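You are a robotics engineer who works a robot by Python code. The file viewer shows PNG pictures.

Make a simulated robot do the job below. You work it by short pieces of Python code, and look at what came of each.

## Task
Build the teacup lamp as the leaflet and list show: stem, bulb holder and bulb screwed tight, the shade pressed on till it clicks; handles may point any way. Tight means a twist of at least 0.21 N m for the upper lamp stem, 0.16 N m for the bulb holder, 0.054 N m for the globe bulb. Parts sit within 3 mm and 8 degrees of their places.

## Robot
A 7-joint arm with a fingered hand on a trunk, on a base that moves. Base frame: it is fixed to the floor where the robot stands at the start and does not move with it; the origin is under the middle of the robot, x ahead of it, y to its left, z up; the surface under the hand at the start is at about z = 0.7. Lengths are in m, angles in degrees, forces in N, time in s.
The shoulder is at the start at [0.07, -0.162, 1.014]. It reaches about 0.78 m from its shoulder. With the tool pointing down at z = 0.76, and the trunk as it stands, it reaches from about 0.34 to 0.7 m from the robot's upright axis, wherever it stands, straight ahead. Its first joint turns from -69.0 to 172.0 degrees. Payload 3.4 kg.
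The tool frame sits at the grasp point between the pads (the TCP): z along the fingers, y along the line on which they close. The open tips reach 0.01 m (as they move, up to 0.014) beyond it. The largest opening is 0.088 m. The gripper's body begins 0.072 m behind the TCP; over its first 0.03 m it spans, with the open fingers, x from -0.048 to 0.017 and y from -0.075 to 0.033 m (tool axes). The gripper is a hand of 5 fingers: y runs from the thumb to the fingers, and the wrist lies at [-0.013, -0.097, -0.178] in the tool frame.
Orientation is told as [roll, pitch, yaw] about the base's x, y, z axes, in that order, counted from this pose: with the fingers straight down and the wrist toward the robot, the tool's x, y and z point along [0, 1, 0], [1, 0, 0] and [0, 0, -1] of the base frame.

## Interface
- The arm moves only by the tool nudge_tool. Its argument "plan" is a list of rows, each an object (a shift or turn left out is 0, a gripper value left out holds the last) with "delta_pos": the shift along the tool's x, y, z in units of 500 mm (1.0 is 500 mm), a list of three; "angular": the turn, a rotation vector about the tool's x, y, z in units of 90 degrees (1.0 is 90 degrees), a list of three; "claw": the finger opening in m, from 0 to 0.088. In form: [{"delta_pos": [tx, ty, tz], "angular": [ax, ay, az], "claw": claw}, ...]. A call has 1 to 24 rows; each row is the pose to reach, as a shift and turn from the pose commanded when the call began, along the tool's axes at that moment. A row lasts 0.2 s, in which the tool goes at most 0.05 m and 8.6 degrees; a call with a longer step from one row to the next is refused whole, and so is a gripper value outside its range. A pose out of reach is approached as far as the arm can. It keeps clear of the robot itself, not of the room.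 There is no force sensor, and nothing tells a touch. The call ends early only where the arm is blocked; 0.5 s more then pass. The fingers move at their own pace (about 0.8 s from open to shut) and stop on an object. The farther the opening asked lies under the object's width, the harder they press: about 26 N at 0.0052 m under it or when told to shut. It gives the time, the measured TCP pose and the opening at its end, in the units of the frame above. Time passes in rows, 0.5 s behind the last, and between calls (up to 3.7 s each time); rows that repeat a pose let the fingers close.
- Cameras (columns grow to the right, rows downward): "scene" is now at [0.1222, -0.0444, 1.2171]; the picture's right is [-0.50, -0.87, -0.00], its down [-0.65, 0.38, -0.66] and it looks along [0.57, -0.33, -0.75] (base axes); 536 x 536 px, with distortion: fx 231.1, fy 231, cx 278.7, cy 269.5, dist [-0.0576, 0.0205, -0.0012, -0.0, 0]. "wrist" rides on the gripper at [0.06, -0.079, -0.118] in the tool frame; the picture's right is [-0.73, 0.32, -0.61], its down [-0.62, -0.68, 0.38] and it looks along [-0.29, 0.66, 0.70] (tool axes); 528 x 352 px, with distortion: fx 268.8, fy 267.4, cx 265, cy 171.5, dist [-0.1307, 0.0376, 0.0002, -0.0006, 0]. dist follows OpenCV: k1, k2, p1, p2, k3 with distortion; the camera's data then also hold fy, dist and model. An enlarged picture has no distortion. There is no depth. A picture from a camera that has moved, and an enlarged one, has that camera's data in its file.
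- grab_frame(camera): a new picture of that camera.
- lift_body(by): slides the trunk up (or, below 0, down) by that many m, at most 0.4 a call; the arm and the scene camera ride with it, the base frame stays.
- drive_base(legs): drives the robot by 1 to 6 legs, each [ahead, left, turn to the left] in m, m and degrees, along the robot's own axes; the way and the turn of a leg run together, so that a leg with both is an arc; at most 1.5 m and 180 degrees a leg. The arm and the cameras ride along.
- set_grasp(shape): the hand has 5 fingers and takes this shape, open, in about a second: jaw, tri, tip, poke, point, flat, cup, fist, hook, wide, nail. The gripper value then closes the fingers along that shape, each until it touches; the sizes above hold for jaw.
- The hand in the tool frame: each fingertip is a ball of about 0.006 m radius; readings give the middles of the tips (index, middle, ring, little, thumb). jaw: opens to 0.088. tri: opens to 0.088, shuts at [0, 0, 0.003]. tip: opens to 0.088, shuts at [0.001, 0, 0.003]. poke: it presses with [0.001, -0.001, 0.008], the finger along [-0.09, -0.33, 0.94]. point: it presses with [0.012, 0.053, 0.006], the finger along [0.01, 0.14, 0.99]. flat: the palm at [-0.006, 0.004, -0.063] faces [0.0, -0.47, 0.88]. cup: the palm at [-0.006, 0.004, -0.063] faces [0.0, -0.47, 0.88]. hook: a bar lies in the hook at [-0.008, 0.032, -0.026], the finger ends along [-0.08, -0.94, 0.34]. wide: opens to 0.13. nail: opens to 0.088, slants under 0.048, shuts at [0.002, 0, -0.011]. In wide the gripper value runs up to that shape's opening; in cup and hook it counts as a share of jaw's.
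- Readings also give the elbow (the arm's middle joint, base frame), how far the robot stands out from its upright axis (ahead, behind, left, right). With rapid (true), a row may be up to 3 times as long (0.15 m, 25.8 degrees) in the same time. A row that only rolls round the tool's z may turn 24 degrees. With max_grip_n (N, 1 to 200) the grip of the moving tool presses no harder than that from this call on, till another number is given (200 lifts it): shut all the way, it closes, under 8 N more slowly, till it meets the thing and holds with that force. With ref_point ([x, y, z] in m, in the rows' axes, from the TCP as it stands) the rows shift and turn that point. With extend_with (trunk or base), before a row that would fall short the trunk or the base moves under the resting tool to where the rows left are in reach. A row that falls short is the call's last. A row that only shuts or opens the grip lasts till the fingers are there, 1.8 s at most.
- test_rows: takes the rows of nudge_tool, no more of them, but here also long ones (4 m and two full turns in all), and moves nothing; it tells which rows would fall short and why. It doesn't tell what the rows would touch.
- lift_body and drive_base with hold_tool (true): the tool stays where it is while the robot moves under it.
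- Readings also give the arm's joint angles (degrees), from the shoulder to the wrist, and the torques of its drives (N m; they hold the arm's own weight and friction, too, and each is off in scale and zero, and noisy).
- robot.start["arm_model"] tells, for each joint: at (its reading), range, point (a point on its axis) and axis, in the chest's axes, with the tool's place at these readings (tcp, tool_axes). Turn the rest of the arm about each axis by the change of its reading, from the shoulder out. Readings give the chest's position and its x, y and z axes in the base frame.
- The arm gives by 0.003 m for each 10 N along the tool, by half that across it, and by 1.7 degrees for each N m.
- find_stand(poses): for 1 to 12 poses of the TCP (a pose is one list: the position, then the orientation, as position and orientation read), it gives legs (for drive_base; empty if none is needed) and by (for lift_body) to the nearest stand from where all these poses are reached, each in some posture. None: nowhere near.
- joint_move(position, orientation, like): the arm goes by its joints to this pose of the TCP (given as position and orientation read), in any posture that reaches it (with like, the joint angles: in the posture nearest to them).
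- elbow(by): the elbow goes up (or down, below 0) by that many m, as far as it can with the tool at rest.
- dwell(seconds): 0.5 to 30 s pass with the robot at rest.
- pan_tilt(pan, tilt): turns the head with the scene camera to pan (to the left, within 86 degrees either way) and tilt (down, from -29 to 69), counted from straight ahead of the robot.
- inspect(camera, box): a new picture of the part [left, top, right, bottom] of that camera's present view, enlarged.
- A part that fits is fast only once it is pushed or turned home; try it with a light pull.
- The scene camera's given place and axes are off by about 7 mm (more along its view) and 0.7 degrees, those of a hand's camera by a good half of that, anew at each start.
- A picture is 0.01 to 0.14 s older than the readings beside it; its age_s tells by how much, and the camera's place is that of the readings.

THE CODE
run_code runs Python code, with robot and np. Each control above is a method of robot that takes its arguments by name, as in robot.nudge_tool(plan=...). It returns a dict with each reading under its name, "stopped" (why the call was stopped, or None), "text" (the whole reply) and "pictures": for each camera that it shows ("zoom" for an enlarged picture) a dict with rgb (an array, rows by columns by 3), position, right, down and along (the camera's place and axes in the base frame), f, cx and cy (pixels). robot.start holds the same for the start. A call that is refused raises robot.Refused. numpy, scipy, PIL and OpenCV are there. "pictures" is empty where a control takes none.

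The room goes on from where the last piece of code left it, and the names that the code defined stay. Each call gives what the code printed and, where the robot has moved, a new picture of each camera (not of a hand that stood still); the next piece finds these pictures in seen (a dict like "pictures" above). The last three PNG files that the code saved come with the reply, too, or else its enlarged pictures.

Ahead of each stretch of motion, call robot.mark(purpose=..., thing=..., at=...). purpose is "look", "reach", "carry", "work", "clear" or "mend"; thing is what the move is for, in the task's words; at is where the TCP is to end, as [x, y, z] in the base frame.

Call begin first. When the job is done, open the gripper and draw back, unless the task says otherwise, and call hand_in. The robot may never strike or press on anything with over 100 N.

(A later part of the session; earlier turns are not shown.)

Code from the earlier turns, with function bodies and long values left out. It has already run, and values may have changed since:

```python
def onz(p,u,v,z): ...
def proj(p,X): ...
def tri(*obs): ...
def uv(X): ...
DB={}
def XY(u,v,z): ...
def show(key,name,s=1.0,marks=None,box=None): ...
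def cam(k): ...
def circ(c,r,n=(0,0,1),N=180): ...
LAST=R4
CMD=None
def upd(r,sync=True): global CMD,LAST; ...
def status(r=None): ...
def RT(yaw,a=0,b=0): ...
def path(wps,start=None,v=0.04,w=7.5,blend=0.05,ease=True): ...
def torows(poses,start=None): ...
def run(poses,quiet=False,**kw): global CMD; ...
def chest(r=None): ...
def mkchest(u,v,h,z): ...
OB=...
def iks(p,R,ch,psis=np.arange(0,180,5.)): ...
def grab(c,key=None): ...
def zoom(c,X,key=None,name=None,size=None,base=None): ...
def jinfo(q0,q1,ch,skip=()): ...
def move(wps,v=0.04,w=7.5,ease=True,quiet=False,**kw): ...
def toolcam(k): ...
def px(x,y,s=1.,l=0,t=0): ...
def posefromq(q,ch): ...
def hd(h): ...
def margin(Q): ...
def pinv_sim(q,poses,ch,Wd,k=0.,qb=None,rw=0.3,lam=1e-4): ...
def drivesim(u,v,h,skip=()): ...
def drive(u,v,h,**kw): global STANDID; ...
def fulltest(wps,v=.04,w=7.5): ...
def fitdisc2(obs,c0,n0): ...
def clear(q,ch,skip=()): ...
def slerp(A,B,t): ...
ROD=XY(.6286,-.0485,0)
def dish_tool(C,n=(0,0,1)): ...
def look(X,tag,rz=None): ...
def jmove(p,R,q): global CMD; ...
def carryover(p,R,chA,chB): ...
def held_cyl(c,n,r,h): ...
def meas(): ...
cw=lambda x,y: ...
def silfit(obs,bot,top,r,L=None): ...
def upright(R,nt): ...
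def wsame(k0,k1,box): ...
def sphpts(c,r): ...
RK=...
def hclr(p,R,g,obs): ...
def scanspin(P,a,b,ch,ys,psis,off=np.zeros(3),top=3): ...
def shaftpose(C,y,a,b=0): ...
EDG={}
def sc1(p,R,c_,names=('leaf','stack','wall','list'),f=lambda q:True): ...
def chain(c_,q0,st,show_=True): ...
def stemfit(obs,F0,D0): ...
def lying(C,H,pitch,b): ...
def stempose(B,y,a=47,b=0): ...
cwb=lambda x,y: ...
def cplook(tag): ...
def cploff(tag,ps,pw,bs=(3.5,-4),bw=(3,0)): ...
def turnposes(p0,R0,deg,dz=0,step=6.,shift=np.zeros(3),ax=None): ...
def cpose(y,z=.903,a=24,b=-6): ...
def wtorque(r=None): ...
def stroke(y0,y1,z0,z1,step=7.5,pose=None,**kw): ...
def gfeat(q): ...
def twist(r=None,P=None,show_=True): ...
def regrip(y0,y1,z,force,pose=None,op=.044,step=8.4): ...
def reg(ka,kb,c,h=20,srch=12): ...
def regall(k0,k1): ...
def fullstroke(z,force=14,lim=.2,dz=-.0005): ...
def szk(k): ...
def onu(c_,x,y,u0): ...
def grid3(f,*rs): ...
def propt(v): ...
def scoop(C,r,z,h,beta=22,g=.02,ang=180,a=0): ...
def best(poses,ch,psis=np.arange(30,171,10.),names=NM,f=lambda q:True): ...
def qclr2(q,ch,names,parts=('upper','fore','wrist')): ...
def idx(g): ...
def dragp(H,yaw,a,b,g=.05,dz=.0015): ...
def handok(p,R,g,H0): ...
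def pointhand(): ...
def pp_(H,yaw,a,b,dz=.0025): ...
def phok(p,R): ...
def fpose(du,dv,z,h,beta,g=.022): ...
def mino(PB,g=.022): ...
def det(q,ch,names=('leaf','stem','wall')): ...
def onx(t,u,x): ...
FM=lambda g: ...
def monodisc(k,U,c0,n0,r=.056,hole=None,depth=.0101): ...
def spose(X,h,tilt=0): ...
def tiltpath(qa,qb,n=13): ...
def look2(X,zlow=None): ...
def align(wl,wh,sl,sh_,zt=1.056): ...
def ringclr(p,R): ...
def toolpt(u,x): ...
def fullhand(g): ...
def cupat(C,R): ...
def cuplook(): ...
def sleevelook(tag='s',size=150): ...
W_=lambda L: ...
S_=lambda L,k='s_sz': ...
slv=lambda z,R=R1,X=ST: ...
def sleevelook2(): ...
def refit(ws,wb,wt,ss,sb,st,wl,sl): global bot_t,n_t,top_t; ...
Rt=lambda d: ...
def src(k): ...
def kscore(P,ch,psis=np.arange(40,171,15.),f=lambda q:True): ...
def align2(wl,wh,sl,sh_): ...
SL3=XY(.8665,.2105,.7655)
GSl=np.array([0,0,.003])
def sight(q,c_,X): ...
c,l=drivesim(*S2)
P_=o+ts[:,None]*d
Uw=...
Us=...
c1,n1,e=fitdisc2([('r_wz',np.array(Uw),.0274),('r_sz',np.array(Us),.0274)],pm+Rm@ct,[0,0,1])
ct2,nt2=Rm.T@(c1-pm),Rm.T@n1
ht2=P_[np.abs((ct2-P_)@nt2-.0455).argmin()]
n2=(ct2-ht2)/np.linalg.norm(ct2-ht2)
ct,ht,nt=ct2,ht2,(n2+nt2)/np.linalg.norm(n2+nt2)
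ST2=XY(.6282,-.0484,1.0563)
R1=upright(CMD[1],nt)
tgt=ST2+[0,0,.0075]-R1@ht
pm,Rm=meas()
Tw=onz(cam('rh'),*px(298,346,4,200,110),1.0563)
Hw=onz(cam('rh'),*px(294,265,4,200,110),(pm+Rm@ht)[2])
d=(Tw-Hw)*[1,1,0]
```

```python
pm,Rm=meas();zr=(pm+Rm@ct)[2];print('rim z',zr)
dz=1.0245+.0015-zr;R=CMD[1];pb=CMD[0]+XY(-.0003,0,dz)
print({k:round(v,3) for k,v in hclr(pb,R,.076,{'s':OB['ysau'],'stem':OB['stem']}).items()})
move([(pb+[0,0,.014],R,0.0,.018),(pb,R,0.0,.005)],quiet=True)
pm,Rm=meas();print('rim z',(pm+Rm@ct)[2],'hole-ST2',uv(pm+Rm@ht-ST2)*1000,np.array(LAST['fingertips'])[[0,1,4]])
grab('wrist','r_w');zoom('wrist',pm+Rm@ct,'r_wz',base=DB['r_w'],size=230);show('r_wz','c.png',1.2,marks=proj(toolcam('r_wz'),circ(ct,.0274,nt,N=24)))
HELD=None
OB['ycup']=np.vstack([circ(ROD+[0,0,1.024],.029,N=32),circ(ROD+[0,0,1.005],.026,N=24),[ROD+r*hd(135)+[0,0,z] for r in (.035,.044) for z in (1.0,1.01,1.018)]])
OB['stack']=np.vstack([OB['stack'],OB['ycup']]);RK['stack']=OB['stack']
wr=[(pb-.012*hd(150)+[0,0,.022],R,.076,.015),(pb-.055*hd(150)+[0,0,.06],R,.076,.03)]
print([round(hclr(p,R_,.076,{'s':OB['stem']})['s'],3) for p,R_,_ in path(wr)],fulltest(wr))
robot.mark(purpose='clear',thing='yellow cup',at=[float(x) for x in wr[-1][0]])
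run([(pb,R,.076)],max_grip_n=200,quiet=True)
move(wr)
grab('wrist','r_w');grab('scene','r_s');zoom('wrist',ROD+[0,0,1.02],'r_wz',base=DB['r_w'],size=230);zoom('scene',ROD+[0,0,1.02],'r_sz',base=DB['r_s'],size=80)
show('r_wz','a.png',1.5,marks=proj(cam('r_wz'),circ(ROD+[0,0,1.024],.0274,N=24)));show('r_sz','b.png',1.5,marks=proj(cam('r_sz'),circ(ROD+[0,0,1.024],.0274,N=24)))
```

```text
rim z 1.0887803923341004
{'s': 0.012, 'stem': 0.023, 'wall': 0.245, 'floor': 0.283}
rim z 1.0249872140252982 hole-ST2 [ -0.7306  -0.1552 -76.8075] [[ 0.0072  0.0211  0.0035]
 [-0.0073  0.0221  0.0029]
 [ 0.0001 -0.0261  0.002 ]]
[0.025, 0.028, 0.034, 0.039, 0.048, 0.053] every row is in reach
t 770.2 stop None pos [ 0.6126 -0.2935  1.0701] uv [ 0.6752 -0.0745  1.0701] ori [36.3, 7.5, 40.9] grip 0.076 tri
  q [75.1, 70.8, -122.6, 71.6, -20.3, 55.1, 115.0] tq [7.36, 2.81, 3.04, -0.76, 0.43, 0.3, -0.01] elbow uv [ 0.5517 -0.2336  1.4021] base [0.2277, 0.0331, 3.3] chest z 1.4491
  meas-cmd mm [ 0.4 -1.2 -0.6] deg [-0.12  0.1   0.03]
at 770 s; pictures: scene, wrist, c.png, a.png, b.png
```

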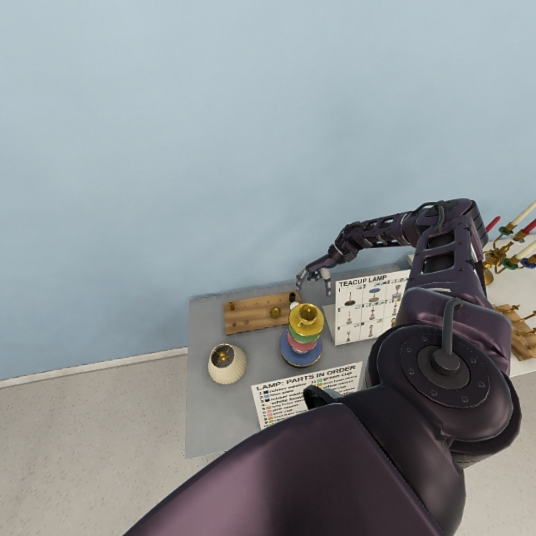

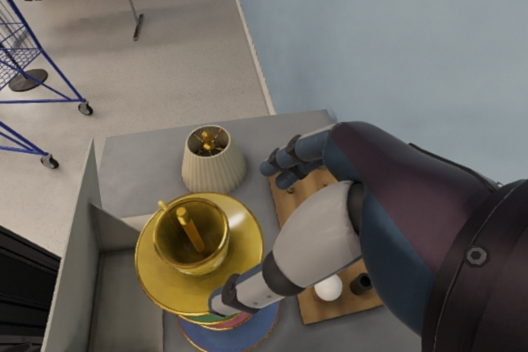

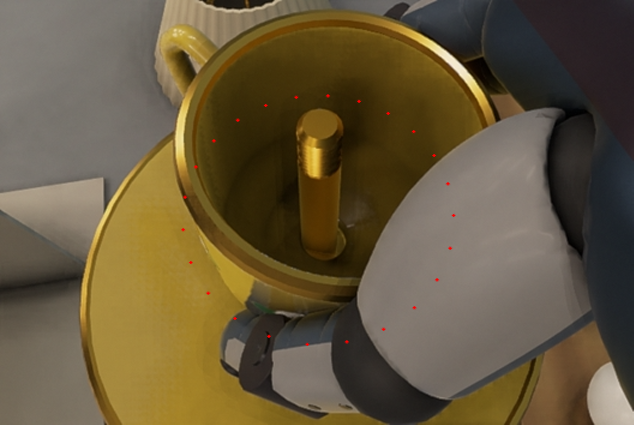

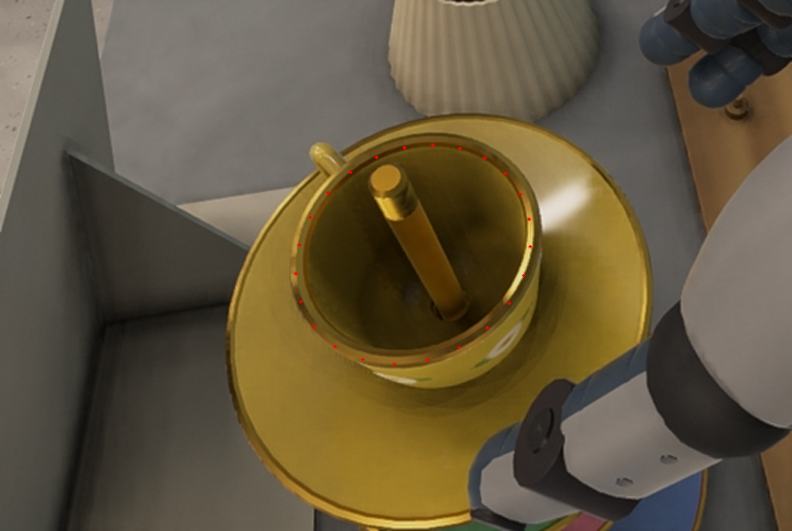

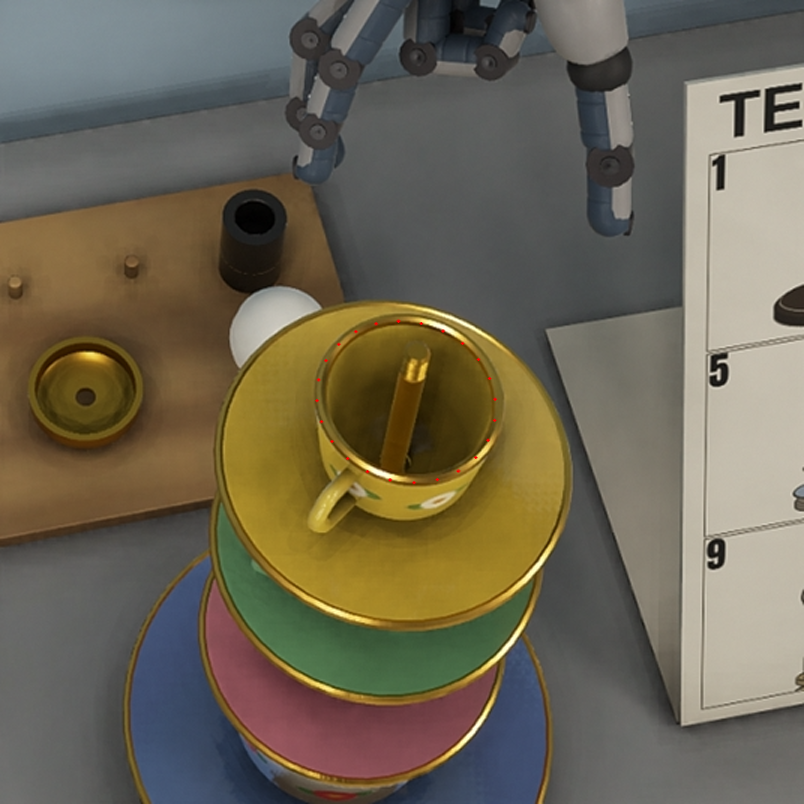

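```python
Uw=[px(x,y,1.5) for x,y in ((297,270),(308,215),(345,168),(400,143),(450,139),(500,160),(533,210),(530,265),(495,322),(440,354),(385,361),(335,343),(305,305))]
Us=[px(x,y,1.5) for x,y in ((320,400),(333,352),(365,326),(410,318),(455,333),(488,368),(499,410),(484,452),(450,474),(410,480),(365,467),(333,438))]
c1,n1,e=fitdisc2([('r_wz',np.array(Uw),.0274),('r_sz',np.array(Us),.0274)],ROD+[0,0,1.024],[0,0,1]);print('cup',uv(c1),uv(n1),e)
Uw=[px(x,y,1.5) for x,y in ((229,350),(245,265),(300,180),(400,125),(470,118),(560,145),(625,210),(650,290),(245,425),(310,492),(400,524))]
Us=[px(x,y,1.5) for x,y in ((217,450),(235,380),(290,325),(370,302),(450,315),(530,370),(569,460),(555,545),(490,605),(400,626),(310,598),(240,530))]
c2,n2,e=fitdisc2([('r_wz',np.array(Uw),.0565),('r_sz',np.array(Us),.0565)],ROD+[0,0,.986],[0,0,1]);print('saucer',uv(c2),uv(n2),e)
print('top',uv(tri((cam('r_wz'),*px(385,179,1.5)),(cam('r_sz'),*px(418,350,1.5)))[0]))
pre=cam('gc_s')
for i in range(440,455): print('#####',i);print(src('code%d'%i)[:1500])
```

```text
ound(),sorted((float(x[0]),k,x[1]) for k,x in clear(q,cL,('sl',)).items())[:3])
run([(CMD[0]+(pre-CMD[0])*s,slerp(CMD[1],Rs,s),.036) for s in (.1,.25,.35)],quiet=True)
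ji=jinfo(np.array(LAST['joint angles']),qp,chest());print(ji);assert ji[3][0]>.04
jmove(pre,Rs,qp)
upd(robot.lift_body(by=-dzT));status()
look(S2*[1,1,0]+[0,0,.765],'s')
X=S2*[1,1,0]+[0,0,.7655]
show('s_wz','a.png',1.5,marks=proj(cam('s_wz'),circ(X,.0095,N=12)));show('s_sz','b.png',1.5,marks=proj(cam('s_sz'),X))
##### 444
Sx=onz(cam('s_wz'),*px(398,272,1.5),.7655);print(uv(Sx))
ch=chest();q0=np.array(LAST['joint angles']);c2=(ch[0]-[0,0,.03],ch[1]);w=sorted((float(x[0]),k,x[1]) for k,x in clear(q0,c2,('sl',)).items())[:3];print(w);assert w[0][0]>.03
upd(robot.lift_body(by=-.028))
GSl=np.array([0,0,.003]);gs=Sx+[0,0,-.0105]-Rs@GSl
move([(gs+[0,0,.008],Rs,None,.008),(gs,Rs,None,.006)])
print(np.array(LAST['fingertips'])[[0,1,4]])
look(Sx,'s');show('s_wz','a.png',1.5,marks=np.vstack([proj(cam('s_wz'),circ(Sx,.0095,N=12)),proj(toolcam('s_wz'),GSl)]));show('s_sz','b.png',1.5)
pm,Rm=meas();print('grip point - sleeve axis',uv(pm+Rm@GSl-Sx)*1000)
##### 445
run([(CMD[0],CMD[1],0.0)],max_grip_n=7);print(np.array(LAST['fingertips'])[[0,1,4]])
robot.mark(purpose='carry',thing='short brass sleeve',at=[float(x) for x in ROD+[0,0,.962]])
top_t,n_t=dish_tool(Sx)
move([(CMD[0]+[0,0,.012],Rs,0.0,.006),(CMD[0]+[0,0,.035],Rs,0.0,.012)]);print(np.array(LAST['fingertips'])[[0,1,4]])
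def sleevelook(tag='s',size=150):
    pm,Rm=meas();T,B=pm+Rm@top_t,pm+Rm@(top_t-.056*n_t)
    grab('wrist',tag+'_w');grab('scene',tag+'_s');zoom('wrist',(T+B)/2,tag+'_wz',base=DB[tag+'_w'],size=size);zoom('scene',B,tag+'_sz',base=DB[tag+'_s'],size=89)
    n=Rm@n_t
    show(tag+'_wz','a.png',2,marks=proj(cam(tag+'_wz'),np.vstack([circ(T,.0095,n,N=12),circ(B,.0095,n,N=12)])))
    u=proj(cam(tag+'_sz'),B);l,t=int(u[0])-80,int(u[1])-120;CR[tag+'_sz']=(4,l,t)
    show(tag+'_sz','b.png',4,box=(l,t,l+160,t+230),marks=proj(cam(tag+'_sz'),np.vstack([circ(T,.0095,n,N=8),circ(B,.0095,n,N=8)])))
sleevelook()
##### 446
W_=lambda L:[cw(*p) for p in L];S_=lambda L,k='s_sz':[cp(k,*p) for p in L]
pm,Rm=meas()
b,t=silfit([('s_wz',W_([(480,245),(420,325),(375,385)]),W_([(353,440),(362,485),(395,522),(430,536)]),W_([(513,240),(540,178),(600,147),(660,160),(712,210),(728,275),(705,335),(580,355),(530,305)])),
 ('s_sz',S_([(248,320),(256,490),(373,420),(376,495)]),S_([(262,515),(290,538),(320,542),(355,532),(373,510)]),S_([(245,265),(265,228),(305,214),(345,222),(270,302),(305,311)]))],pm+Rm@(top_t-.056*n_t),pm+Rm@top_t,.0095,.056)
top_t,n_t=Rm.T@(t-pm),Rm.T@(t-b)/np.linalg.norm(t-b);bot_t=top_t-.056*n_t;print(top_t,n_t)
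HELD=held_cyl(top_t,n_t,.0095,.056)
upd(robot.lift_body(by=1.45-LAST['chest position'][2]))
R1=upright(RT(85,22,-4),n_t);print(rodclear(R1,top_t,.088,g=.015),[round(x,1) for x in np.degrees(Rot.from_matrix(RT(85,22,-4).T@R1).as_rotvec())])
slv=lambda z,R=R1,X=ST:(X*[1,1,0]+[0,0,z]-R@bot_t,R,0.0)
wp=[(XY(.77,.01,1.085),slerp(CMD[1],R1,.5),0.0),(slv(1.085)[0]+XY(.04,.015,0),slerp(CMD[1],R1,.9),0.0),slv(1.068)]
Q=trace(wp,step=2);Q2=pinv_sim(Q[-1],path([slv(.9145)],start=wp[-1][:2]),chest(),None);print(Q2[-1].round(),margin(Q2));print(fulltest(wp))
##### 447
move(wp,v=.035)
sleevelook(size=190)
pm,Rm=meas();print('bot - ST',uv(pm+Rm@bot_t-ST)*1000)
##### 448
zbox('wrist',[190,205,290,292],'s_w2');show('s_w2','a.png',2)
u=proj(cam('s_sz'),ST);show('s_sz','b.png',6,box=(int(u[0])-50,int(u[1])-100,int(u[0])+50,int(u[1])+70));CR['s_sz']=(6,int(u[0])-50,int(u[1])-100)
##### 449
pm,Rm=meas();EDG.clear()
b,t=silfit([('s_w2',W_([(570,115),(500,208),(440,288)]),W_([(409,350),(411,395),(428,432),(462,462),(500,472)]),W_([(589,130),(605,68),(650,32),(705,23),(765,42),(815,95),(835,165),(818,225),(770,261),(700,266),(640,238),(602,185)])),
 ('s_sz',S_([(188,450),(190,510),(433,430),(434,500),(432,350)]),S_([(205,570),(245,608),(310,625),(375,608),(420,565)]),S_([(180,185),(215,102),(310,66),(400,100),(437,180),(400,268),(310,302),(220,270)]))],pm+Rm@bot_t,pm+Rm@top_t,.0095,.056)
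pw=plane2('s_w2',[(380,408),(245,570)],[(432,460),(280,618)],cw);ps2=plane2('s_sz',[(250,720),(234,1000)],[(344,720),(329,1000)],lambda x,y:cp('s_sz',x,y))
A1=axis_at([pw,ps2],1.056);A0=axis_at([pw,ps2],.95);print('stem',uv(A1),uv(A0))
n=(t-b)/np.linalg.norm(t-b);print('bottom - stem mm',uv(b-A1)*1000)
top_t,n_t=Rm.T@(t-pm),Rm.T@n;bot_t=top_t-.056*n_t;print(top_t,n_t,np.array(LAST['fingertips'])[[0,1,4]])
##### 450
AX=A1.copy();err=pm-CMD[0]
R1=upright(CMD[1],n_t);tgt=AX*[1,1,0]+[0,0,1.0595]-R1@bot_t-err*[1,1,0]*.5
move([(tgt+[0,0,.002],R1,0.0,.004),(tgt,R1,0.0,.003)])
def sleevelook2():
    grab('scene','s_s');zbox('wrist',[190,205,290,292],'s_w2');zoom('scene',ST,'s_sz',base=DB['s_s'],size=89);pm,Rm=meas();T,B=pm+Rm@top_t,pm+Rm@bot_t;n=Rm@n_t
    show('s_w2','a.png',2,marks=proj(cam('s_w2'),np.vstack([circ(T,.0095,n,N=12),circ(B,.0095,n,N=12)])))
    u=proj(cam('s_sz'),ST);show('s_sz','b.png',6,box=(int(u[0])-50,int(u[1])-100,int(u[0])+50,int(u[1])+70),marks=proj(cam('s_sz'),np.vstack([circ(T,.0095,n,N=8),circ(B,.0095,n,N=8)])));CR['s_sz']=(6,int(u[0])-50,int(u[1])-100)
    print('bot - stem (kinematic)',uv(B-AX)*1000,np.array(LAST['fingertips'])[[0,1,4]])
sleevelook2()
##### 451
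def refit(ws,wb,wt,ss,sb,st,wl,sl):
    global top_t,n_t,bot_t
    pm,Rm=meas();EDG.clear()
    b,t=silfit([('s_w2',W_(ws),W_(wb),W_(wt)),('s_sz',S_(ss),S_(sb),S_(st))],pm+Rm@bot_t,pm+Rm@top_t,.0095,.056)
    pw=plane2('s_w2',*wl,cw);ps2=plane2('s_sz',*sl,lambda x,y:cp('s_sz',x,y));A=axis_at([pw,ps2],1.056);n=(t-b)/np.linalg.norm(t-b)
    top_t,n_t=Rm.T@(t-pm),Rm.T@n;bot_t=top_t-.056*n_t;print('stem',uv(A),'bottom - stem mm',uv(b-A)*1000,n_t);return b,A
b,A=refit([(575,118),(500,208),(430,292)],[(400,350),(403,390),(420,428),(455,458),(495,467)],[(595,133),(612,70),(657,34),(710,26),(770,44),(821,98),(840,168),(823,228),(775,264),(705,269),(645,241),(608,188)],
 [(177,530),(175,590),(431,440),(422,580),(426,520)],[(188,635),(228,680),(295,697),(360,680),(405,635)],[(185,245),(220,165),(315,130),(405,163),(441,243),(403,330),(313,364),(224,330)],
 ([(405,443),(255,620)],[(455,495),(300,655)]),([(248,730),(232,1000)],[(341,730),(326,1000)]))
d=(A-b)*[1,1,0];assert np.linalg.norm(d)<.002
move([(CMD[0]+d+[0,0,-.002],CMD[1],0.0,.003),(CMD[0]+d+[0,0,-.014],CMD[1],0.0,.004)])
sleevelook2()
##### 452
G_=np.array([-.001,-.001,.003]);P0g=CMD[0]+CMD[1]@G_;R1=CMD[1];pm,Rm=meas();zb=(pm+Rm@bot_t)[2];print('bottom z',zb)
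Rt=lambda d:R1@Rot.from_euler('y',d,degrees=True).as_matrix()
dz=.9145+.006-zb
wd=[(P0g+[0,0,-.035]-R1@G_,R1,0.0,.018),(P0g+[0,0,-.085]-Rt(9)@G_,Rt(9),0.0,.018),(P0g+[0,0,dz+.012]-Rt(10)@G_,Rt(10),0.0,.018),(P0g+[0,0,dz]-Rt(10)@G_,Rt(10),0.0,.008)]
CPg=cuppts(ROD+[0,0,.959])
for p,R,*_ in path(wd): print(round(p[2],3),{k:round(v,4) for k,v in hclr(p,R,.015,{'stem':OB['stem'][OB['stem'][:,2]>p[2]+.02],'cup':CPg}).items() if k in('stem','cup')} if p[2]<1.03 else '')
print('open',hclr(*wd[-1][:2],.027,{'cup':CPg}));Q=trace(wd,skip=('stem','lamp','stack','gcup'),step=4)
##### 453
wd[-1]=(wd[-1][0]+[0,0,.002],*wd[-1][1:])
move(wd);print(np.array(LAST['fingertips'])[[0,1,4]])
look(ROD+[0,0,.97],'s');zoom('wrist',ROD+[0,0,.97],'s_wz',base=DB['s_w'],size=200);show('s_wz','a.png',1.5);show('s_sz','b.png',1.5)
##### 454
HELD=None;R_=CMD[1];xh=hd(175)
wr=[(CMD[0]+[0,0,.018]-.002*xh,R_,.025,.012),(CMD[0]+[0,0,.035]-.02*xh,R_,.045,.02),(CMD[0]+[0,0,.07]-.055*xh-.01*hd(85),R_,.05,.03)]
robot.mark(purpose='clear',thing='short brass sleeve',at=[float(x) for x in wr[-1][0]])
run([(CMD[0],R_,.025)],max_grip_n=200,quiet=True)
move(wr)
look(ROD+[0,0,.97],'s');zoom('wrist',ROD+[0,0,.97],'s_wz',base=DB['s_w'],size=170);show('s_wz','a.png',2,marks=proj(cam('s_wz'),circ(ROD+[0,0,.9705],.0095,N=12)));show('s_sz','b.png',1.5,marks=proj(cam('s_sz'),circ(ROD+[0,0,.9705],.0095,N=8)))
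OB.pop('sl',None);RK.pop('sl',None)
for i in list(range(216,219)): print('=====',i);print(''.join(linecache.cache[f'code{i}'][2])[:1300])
at 770 s; pictures: none, as the robot has not moved
```

```python
print('cup',uv(c1),uv(n1));print('saucer',uv(c2),uv(n2))
print('top',uv(tri((cam('r_wz'),*px(385,179,1.5)),(cam('r_sz'),*px(418,350,1.5)))[0]))
ch=chest();q0=np.array(LAST['joint angles']);print(q0)
NMS=('list','leaf','shade','stack','stem','wall')
for zt in (1.24,1.26,1.28):
  c3=(np.r_[ch[0][:2],zt],ch[1])
  for y in (-25,-15,0,15,25):
    for a in (22,):
      print(zt,y,a,str(best([(SL3-[0,0,.007],RT(y,a,-4)),(SL3+[0,0,.04],RT(y,a,-4))],c3,psis=np.arange(100,161,6.),names=NMS)).replace('np.float64','').replace('.0,',','))
```

```text
cup [ 0.6289 -0.0488  1.0256] [-0.0186 -0.0425  0.9989]
saucer [ 0.6284 -0.0476  0.9865] [ 0.0171 -0.0253  0.9995]
top [ 0.6288 -0.0483  1.0564]
[  75.1   70.8 -122.6   71.6  -20.3   55.1  115. ]
1.24 -25 22 ((25.4), 118, (0.042), [[64, 12, -120, 35, 48, -31, 125.0], [72, 19, -121, 53, 45, -39, 131.0]])
1.24 -15 22 ((20.7), 124, (0.04), [[65, 14, -125, 35, 53, -22, 116.0], [74, 20, -126, 53, 47, -29, 125.0]])
1.24 0 22 ((19.0), 124, (0.032), [[63, 14, -123, 28, 93, -11, 62.0], [73, 22, -125, 49, 60, -17, 97.0]])
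1.24 15 22 (-99,)
1.24 25 22 (-99,)
1.26 -25 22 ((7.1), 136, (0.066), [[59, 3, -137, 15, 78, -22, 111.0], [74, 13, -139, 47, 54, -30, 138.0]])
1.26 -15 22 ((8.4), 136, (0.054), [[60, 6, -136, 16, 86, -15, 94.0], [74, 15, -138, 47, 51, -23, 131.0]])
1.26 0 22 (-99,)
1.26 15 22 (-99,)
1.26 25 22 (-99,)
1.28 -25 22 (-99,)
1.28 -15 22 (-99,)
1.28 0 22 (-99,)
1.28 15 22 (-99,)
1.28 25 22 (-99,)
at 770 s; pictures: none, as the robot has not moved
```

```python
ZS=1.235;c3=(np.r_[ch[0][:2],ZS],ch[1]);YSL=-20;Rs=RT(YSL,22,-4);dzT=ch[0][2]-ZS
gs=SL3+[0,0,-.0105]-Rs@GSl
qg=[q for psi,q,m in iks(gs,Rs,c3,(123,)) if q[1]<85 and q[5]<0][0]
qp=pinv_sim(qg,path([(gs+[0,0,.045],Rs)],start=(gs,Rs),v=.015),c3,None)[-1];pre=gs+[0,0,.045+dzT]
print(qg.round(),qp.round(),det(qg,c3,NMS),round(qclr2(qg,c3,NMS),3),uv(pre),jinfo(q0,qp,ch))
for s in np.linspace(0,1,9):
    q=q0+(qp-q0)*s;p,R=posefromq(q,ch);print(uv(p).round(3),sorted((float(x[0]),k,x[1]) for k,x in clear(q,ch).items())[:2],{k:round(v,3) for k,v in hclr(p,R,.076,{k:OB[k] for k in ('stack','stem')}).items()})
print(sorted((float(x[0]),k,x[1]) for k,x in clear(qp,c3).items())[:3])
```

```text
[  66.   14. -124.   38.   49.  -27.  124.] [  74.   20. -124.   54.   46.  -34.  129.] {'st-up': 41, 'st-fo': 42} 0.039 [0.8663 0.2094 1.0169] (np.float64(0.042), np.float64(1.017), np.float64(0.367), (0.045, 'stack', 'tips'))
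[ 0.674 -0.073  1.072] [(0.049, 'stack', 'tips'), (0.049, 'ycup', 'tips')] {'stack': 0.048, 'stem': 0.053, 'wall': 0.198, 'floor': 0.344}
[ 0.724 -0.023  1.062] [(0.047, 'stack', 'tips'), (0.047, 'ycup', 'tips')] {'stack': 0.049, 'stem': 0.058, 'wall': 0.166, 'floor': 0.337}
[0.77  0.023 1.056] [(0.083, 'stack', 'tips'), (0.083, 'ysau', 'tips')] {'stack': 0.084, 'stem': 0.105, 'wall': 0.128, 'floor': 0.332}
[0.809 0.065 1.05 ] [(0.116, 'wall', 'palm2'), (0.121, 'stack', 'tips')] {'stack': 0.122, 'stem': 0.152, 'wall': 0.097, 'floor': 0.328}
[0.841 0.102 1.045] [(0.094, 'wall', 'tips'), (0.156, 'stem', 'fore')] {'stack': 0.164, 'stem': 0.163, 'wall': 0.069, 'floor': 0.324}
[0.864 0.135 1.039] [(0.069, 'wall', 'tips'), (0.163, 'stem', 'fore')] {'stack': 0.174, 'stem': 0.171, 'wall': 0.047, 'floor': 0.318}
[0.876 0.163 1.033] [(0.057, 'wall', 'tips'), (0.174, 'stem', 'fore')] {'stack': 0.188, 'stem': 0.187, 'wall': 0.037, 'floor': 0.31}
[0.877 0.188 1.025] [(0.056, 'wall', 'tips'), (0.19, 'stem', 'fore')] {'stack': 0.207, 'stem': 0.209, 'wall': 0.039, 'floor': 0.302}
[0.866 0.209 1.017] [(0.069, 'wall', 'tips'), (0.209, 'stem', 'fore')] {'stack': 0.225, 'stem': 0.236, 'wall': 0.054, 'floor': 0.293}
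[(0.039, 'sl3', 'tips'), (0.044, 'stem', 'upper'), (0.055, 'stack', 'fore')]
at 770 s; pictures: none, as the robot has not moved
```

```python
robot.mark(purpose='reach',thing='short brass sleeve',at=[float(x) for x in gs])
pn,Rn=posefromq(q0+(qp-q0)*.2,ch)
run([(CMD[0]+(pn+[0,0,.015]-CMD[0])*s,slerp(CMD[1],Rn,s),.036) for s in (.2,.5,.8,1)],quiet=True)
ji=jinfo(np.array(LAST['joint angles']),qp,chest());print(ji);assert ji[3][0]>.04
jmove(pre,Rs,qp)
c_=(np.r_[chest()[0][:2],ZS],chest()[1]);print(det(np.array(LAST['joint angles']),c_,NMS));assert qclr2(np.array(LAST['joint angles']),c_,NMS)>.03
upd(robot.lift_body(by=ZS-LAST['chest position'][2]));status()
look(SL3,'s')
show('s_wz','a.png',1.5,marks=proj(cam('s_wz'),circ(SL3,.0095,N=12)));show('s_sz','b.png',1.5,marks=proj(cam('s_sz'),SL3))
```

```text
(np.float64(0.038), np.float64(1.017), np.float64(0.264), (0.073, 'wall', 'tips'))
t 773.5 stop None pos [ 0.8872 -0.0888  1.0171] uv [0.8667 0.2094 1.0171] ori [21.9, 4.0, -39.2] grip 0.0343 tri
  q [72.6, 21.6, -119.9, 55.3, 43.6, -36.4, 126.6] tq [13.63, 0.38, 2.65, -1.2, -0.18, 0.09, -0.05] elbow uv [0.6245 0.0052 1.3452] base [0.2276, 0.0331, 3.3] chest z 1.4467
  meas-cmd mm [ 0.4 -0.1  0.2] deg [-0.08  0.06  0.11]
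{'st-up': 38, 'st-fo': 43}
t 776.6 stop None pos [ 0.8871 -0.0896  0.8058] uv [0.8669 0.2086 0.8058] ori [21.9, 4.0, -39.2] grip 0.0343 tri
  q [72.8, 21.5, -120.5, 55.2, 43.9, -36.1, 126.8] tq [14.05, 1.03, 2.4, -0.96, -0.18, 0.08, -0.03] elbow uv [0.6257 0.0072 1.1334] base [0.2277, 0.0331, 3.3] chest z 1.237
  meas-cmd mm [0. 0. 0.] deg [0. 0. 0.]
at 777 s; pictures: scene, wrist, a.png, b.png
```

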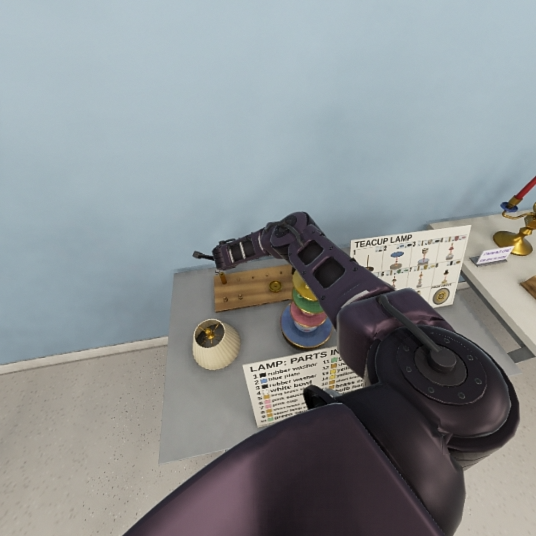

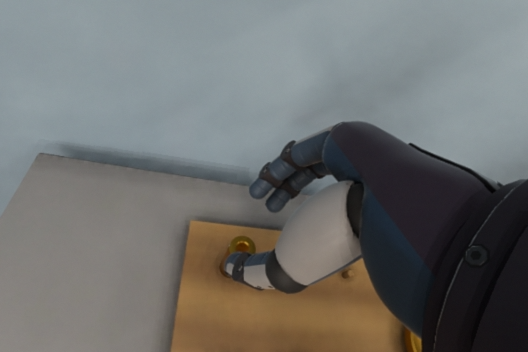

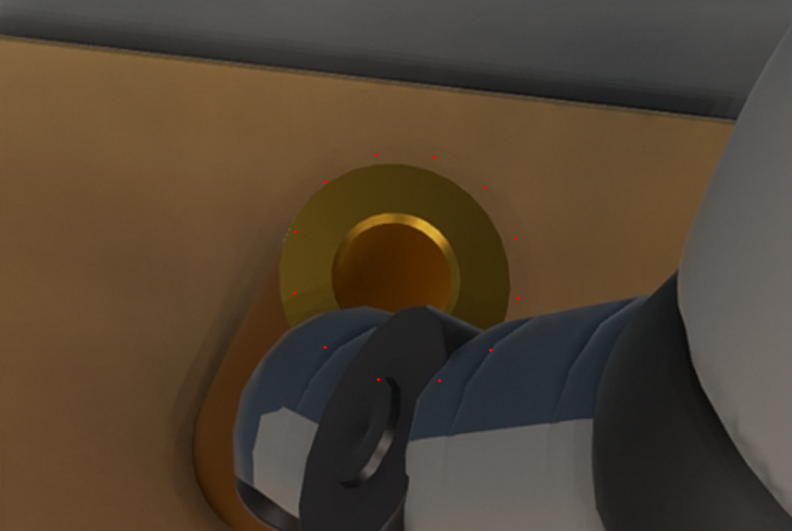

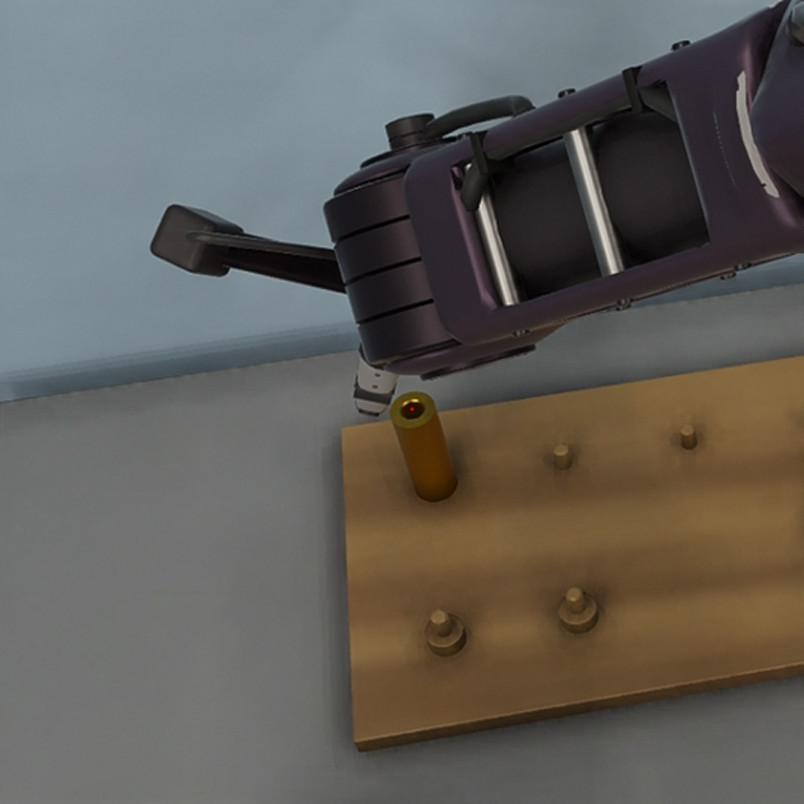

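```python
Sx=onz(cam('s_wz'),*px(395,275,1.5),.7655);print(uv(Sx))
ch=chest();q0=np.array(LAST['joint angles']);gs=Sx+[0,0,-.0105]-Rs@GSl
w=[(gs+[0,0,.014],Rs,None,.014),(gs,Rs,None,.006)]
Q=pinv_sim(q0,path(w),ch,None);print(Q[-1].round(),det(Q[-1],ch,NMS),round(qclr2(Q[-1],ch,NMS),3));assert qclr2(Q[-1],ch,NMS)>.027
move(w)
look(Sx,'s');show('s_wz','a.png',1.5,marks=np.vstack([proj(cam('s_wz'),circ(Sx,.0095,N=12)),proj(toolcam('s_wz'),GSl)]))
pm,Rm=meas();print('grip point - sleeve axis',uv(pm+Rm@GSl-Sx)*1000,np.array(LAST['fingertips'])[[0,1,4]])
```

```text
[0.8656 0.2114 0.7655]
[  65.   15. -121.   39.   46.  -28.  123.] {'st-up': 38, 'st-fo': 45} 0.036
t 778.4 stop None pos [ 0.8867 -0.0864  0.7582] uv [0.8654 0.2115 0.7582] ori [21.9, 4.1, -39.2] grip 0.0343 tri
  q [64.3, 14.6, -118.8, 38.0, 46.5, -28.7, 121.5] tq [13.15, 0.19, 1.84, -1.24, -0.32, -0.08, 0.06] elbow uv [0.602  0.0371 1.0919] base [0.2277, 0.0331, 3.3] chest z 1.2375
  meas-cmd mm [0.5 1.1 0.4] deg [-0.01  0.14  0.11]
grip point - sleeve axis [  0.0661   1.2216 -10.0764] [[ 0.0071  0.0239  0.0026]
 [-0.0066  0.0238  0.0033]
 [ 0.     -0.0249  0.0026]]
at 778 s; pictures: scene, wrist, a.png
```

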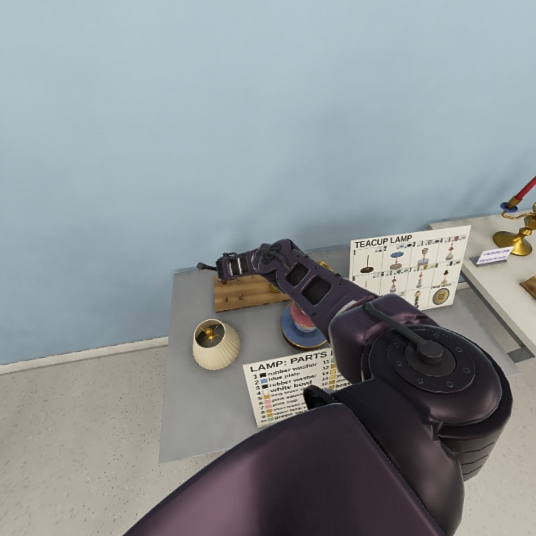

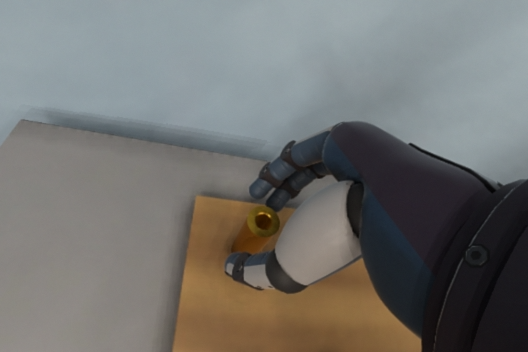

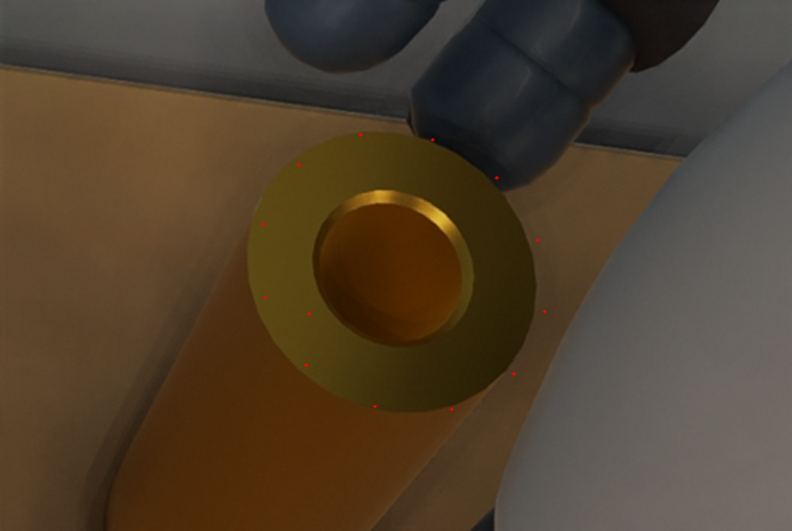

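```python
Sx=onz(cam('s_wz'),*px(392,270,1.5),.7655)
run([(CMD[0],CMD[1],0.0)],max_grip_n=7,quiet=True);print(np.array(LAST['fingertips'])[[0,1,4]],LAST['grip_width'])
assert LAST['grip_width']>.01
robot.mark(purpose='carry',thing='short brass sleeve',at=[float(x) for x in ROD+[0,0,1.03]])
top_t,n_t=dish_tool(Sx)
move([(CMD[0]+[0,0,.012],Rs,0.0,.006),(CMD[0]+[0,0,.04],Rs,0.0,.012)],quiet=True);print(np.array(LAST['fingertips'])[[0,1,4]])
OB.pop('sl3',None);RK.pop('sl3',None)
sleevelook()
```

```text
[[ 0.0064  0.0105  0.0031]
 [-0.0071  0.0142  0.0026]
 [-0.001  -0.0119  0.0039]] 0.0112
[[ 0.0066  0.0096  0.0034]
 [-0.0072  0.0145  0.0022]
 [-0.001  -0.0119  0.0039]]
at 782 s; pictures: scene, wrist, a.png, b.png
```

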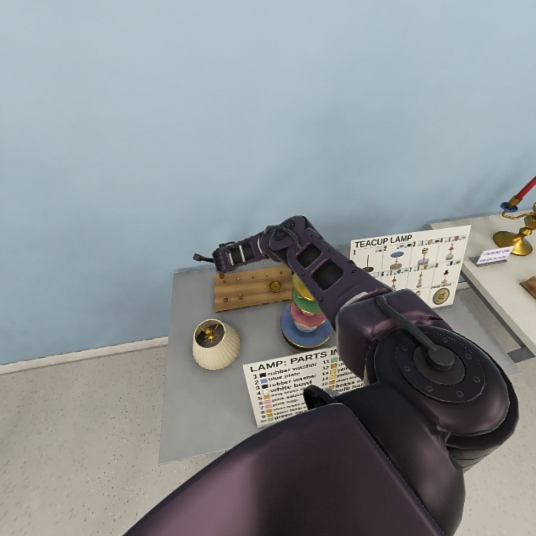

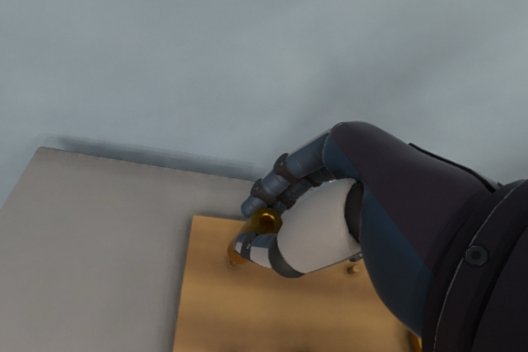

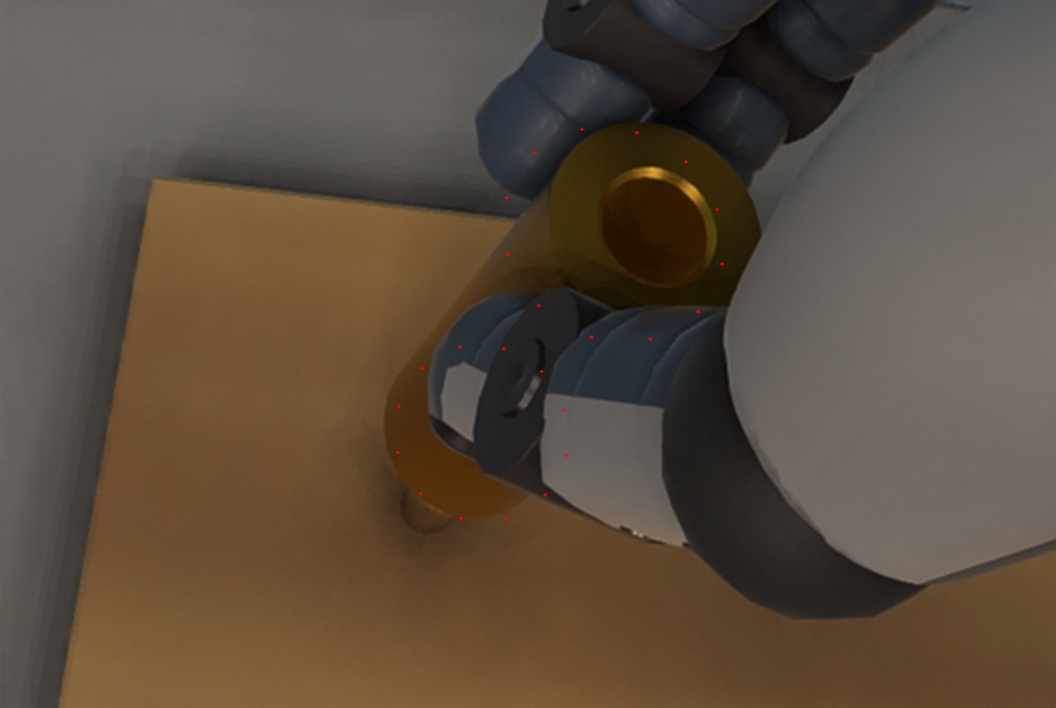

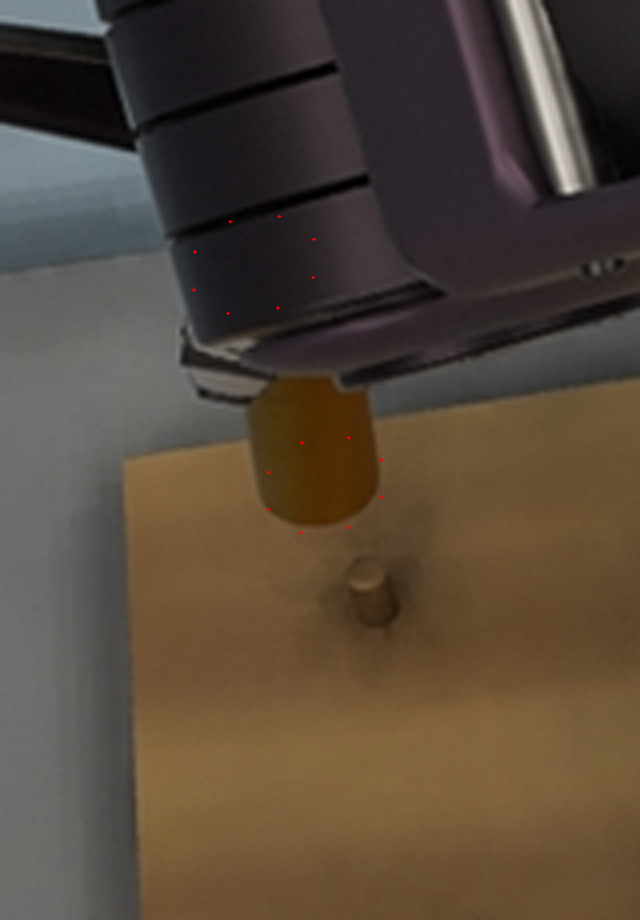

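```python
pm,Rm=meas();EDG.clear()
b,t=silfit([('s_wz',W_([(520,222),(470,280),(420,345)]),W_([(386,410),(392,462),(420,500),(470,516),(510,508)]),W_([(549,205),(565,158),(600,130),(650,123),(705,143),(745,188),(760,235),(560,258)])),
 ('s_sz',S_([(249,425),(256,485),(372,410),(380,465)]),S_([(266,508),(290,523),(318,527),(350,519),(374,497)]),[])],pm+Rm@(top_t-.056*n_t),pm+Rm@top_t,.0095,.056)
top_t,n_t=Rm.T@(t-pm),Rm.T@(t-b)/np.linalg.norm(t-b);bot_t=top_t-.056*n_t;print(top_t,n_t)
F=np.array(LAST['fingertips'])[[0,1,4]]
for f in F:
    d=f-top_t;s=d@n_t;r=d-s*n_t;print('below top %.4f'%-s,'radial',r.round(4),np.linalg.norm(r).round(4),(r/np.linalg.norm(r)).round(2))
```

```text
bot [0.8644 0.2126 0.7493] top [0.8647 0.208  0.8051] L 0.0560 tilt deg [ 0.3 -4.7] rms 0.29
[ 0.0004  0.0011 -0.0079] [ 0.3011 -0.0366 -0.9529]
below top 0.0092 radial [0.009  0.0081 0.0025] 0.0124 [0.73 0.66 0.2 ]
below top 0.0124 radial [-0.0038  0.0129 -0.0017] 0.0136 [-0.28  0.95 -0.13]
below top 0.0112 radial [ 0.002  -0.0135  0.0011] 0.0137 [ 0.15 -0.99  0.08]
at 782 s; pictures: none, as the robot has not moved
```

```python
HELD=held_cyl(top_t,n_t,.0095,.056);ch=chest();q0=np.array(LAST['joint angles']);cU=(np.r_[ch[0][:2],1.45],ch[1])
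for y in (65,80):
  R1=upright(RT(y,22,-4),n_t);pt=ST2+[0,0,.018]-R1@bot_t
  for psi,q,m in iks(pt,R1,cU,(110,116,122)):
    if q[1]>86 or q[5]<0: continue
    Qd=pinv_sim(q,path([(pt-[0,0,.09],R1)],start=(pt,R1),v=.02),cU,None)
    print(y,psi,q.round(),jinfo(q0,q,cU),Qd[-1].round(),margin(Qd).round(),sight(q,cU,ST2))
R1=upright(RT(75,22,-4),n_t);sU=posefromq(q0,cU)
w=[(XY(.80,.14,1.09),slerp(sU[1],R1,.35)),(XY(.69,.02,1.135),slerp(sU[1],R1,.85)),(ST2+[0,0,.018]-R1@bot_t,R1)]
Q=pinv_sim(q0,path(w,start=sU),cU,None);print(Q[::2].round())
```

```text
80 116 [ 103.   85. -137.  104.  -50.   45.  119.] (np.float64(0.083), np.float64(1.012), np.float64(0.431), (0.02, 'stem', 'held')) [  80.   73. -134.   91.  -28.   34.   94.] 9.0 (np.float64(0.062), 'upper')
[[  73.   23. -120.   57.   41.  -35.  127.]
 [  78.   34. -123.   74.   35.  -32.  124.]
 [  86.   43. -129.   87.   33.  -24.  114.]
 [  95.   50. -139.   94.   33.  -13.  103.]
 [ 106.   53. -153.   98.   30.    1.   96.]
 [ 115.   54. -166.  101.   23.   13.   91.]
 [ 123.   57. -177.  103.   15.   23.   85.]
 [ 130.   61. -187.  106.    7.   29.   78.]]
at 782 s; pictures: none, as the robot has not moved
```

```python
S3=(.24,-.02,30);c3=mkchest(*S3,1.45)
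R1=upright(RT(85,22,-4),n_t);pt=ST2+[0,0,.022]-R1@bot_t;pj,Rj=carryover(pt,R1,c3,cU);print(uv(pj))
for psi,q,m in iks(pt,R1,c3,(100,106,112)):
    if q[1]>86: continue
    Qd=pinv_sim(q,path([(pt-[0,0,.095],R1)],start=(pt,R1),v=.02),c3,None)
    print(psi,q.round(),jinfo(q0,q,cU),Qd[-1].round(),margin(Qd).round(),sight(q,c3,ST2))
    print('     ',[uv(posefromq(q0+(q-q0)*s,cU)[0]).round(2).tolist() for s in np.linspace(0,1,6)])
```

```text
[0.5877 0.025  1.126 ]
100 [ 21.  81. -48. 119. 102. -45. -29.] (np.float64(0.113), np.float64(0.953), np.float64(0.434), (0.046, 'stack', 'held')) [ 16.  70. -53. 105.  99. -40. -39.] 26.0 (np.float64(0.071), 'upper')
      [[0.86, 0.21, 1.01], [0.76, 0.17, 0.96], [0.69, 0.13, 0.96], [0.64, 0.09, 1.0], [0.62, 0.05, 1.06], [0.59, 0.02, 1.13]]
100 [ 21.  81. -48. 119. -78.  45. 151.] (np.float64(0.078), np.float64(0.998), np.float64(0.417), (0.071, 'stack', 'held')) [ 16.  70. -53. 105. -81.  40. 140.] 22.0 (np.float64(0.071), 'upper')
      [[0.86, 0.21, 1.01], [0.81, 0.23, 1.0], [0.75, 0.22, 1.04], [0.69, 0.18, 1.09], [0.62, 0.12, 1.12], [0.59, 0.02, 1.13]]
106 [ 51.  83. -82. 119. 106. -40. -31.] (np.float64(0.083), np.float64(0.976), np.float64(0.4), (0.039, 'stack', 'held')) [ 42.  73. -86. 105. 109. -30. -44.] 26.0 (np.float64(0.071), 'upper')
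      [[0.86, 0.21, 1.01], [0.79, 0.15, 0.98], [0.72, 0.11, 0.98], [0.67, 0.08, 1.02], [0.63, 0.05, 1.07], [0.59, 0.02, 1.13]]
106 [ 51.  83. -82. 119. -74.  40. 149.] (np.float64(0.059), np.float64(1.011), np.float64(0.381), (0.071, 'stack', 'held')) [ 42.  73. -86. 105. -71.  30. 136.] 24.0 (np.float64(0.071), 'upper')
      [[0.86, 0.21, 1.01], [0.83, 0.21, 1.02], [0.78, 0.2, 1.05], [0.71, 0.17, 1.09], [0.64, 0.11, 1.11], [0.59, 0.02, 1.13]]
112 [  86.   82. -120.  119.  111.  -34.  -34.] (np.float64(0.069), np.float64(1.006), np.float64(0.388), (0.033, 'stack', 'held')) [  69.   71. -120.  105.  124.  -21.  -54.] 25.0 (np.float64(0.071), 'upper')
      [[0.86, 0.21, 1.01], [0.82, 0.14, 1.01], [0.77, 0.08, 1.02], [0.71, 0.05, 1.04], [0.65, 0.03, 1.08], [0.59, 0.02, 1.13]]
112 [  86.   82. -120.  119.  -69.   34.  146.] (np.float64(0.041), np.float64(1.012), np.float64(0.378), (0.071, 'stack', 'held')) [  69.   71. -120.  105.  -56.   21.  126.] 25.0 (np.float64(0.071), 'upper')
      [[0.86, 0.21, 1.01], [0.86, 0.2, 1.04], [0.81, 0.17, 1.08], [0.74, 0.14, 1.1], [0.66, 0.09, 1.12], [0.59, 0.02, 1.13]]
at 782 s; pictures: none, as the robot has not moved
```

```python
qj=[q for psi,q,m in iks(pt,R1,c3,(108,)) if q[1]<86 and q[5]>0][0];print(qj.round())
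upd(robot.lift_body(by=1.45-LAST['chest position'][2]))
cU=chest();pj,Rj=carryover(pt+[0,0,.006],R1,(np.r_[c3[0][:2],cU[0][2]],c3[1]),cU)
ji=jinfo(np.array(LAST['joint angles']),qj,cU);print(ji);assert ji[3][0]>.04
jmove(pj,Rj,qj);print(np.array(LAST['fingertips'])[[0,1,4]])
c,l=drivesim(*S3);assert c>.018
drive(*S3)
sleevelook(size=190)
pm,Rm=meas();print('bot - ST',uv(pm+Rm@bot_t-ST2)*1000,np.array(LAST['fingertips'])[[0,1,4]])
```

```text
[ 63.  83. -95. 119. -73.  38. 148.]
(np.float64(0.049), np.float64(1.012), np.float64(0.372), (0.073, 'stack', 'held'))
Traceback (most recent call last):
  File "code516", line 5, in <module>
    jmove(pj,Rj,qj);print(np.array(LAST['fingertips'])[[0,1,4]])
    ~~~~~^^^^^^^^^^
  File "code143", line 2, in jmove
    r=robot.joint_move(position=[float(x) for x in p],orientation=[float(x) for x in oof(R)],like=[float(x) for x in q]);upd(r)
Refused: it found no way there; nothing moved
at 785 s; pictures: scene, wrist
```

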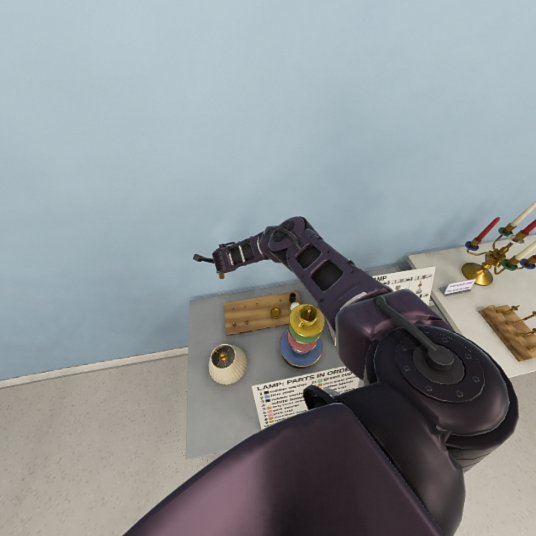

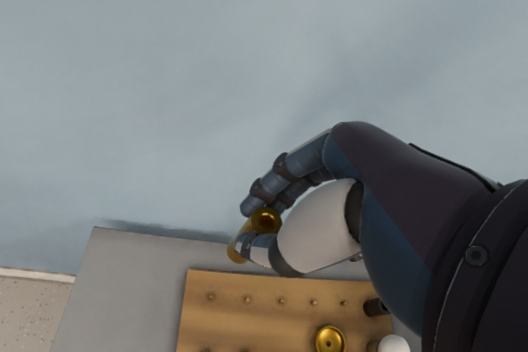

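```python
status();cU=chest();q0=np.array(LAST['joint angles'])
print(uv(pj),[ (psi,q.round().tolist()) for psi,q,m in iks(pj,Rj,cU,(100,105,108,112)) if q[1]<90 and q[5]>0])
print(robot.test_rows(plan=torows([(pj,Rj,None)]))['text'][:600])
w=[(XY(.80,.18,1.08),slerp(CMD[1],Rj,.3)),(XY(.68,.11,1.125),slerp(CMD[1],Rj,.75)),(pj,Rj)]
print(fulltest(w));Q=pinv_sim(q0,path(w),cU,None);print(Q[::2].round())
```

```text
t 784.8 stop None pos [ 0.8853 -0.0857  1.0134] uv [0.8639 0.2117 1.0134] ori [21.9, 4.1, -39.2] grip 0.0101 tri
  q [71.2, 20.5, -119.9, 53.1, 43.4, -35.3, 126.7] tq [14.39, 1.21, 2.73, -0.85, -0.38, -0.11, 0.04] elbow uv [0.6223 0.0121 1.3416] base [0.2277, 0.0331, 3.3] chest z 1.4524
  meas-cmd mm [0. 0. 0.] deg [0. 0. 0.]
[0.5874 0.0253 1.1319] [(100, [21.0, 81.0, -48.0, 119.0, -78.0, 45.0, 151.0]), (105, [46.0, 83.0, -76.0, 119.0, -74.0, 41.0, 149.0]), (108, [66.0, 83.0, -98.0, 119.0, -72.0, 38.0, 148.0]), (112, [89.0, 82.0, -123.0, 119.0, -69.0, 35.0, 146.0])]
every row is in reach
fingertips at the last pose, as now bent (base frame): [[0.56, -0.158, 1.129], [0.575, -0.162, 1.124], [0.592, -0.192, 1.176], [0.601, -0.198, 1.177], [0.555, -0.18, 1.127]]
every row is in reach
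[[  72.   23. -120.   57.   42.  -35.  127.]
 [  78.   32. -122.   73.   35.  -33.  124.]
 [  84.   40. -127.   86.   32.  -27.  117.]
 [  91.   46. -133.   95.   30.  -19.  108.]
 [  99.   50. -142.  102.   28.  -10.   99.]
 [ 108.   51. -154.  107.   25.   -0.   93.]
 [ 117.   54. -166.  114.   17.    8.   86.]
 [ 125.   56. -178.  119.    9.   14.   80.]]
at 785 s; pictures: scene, wrist
```

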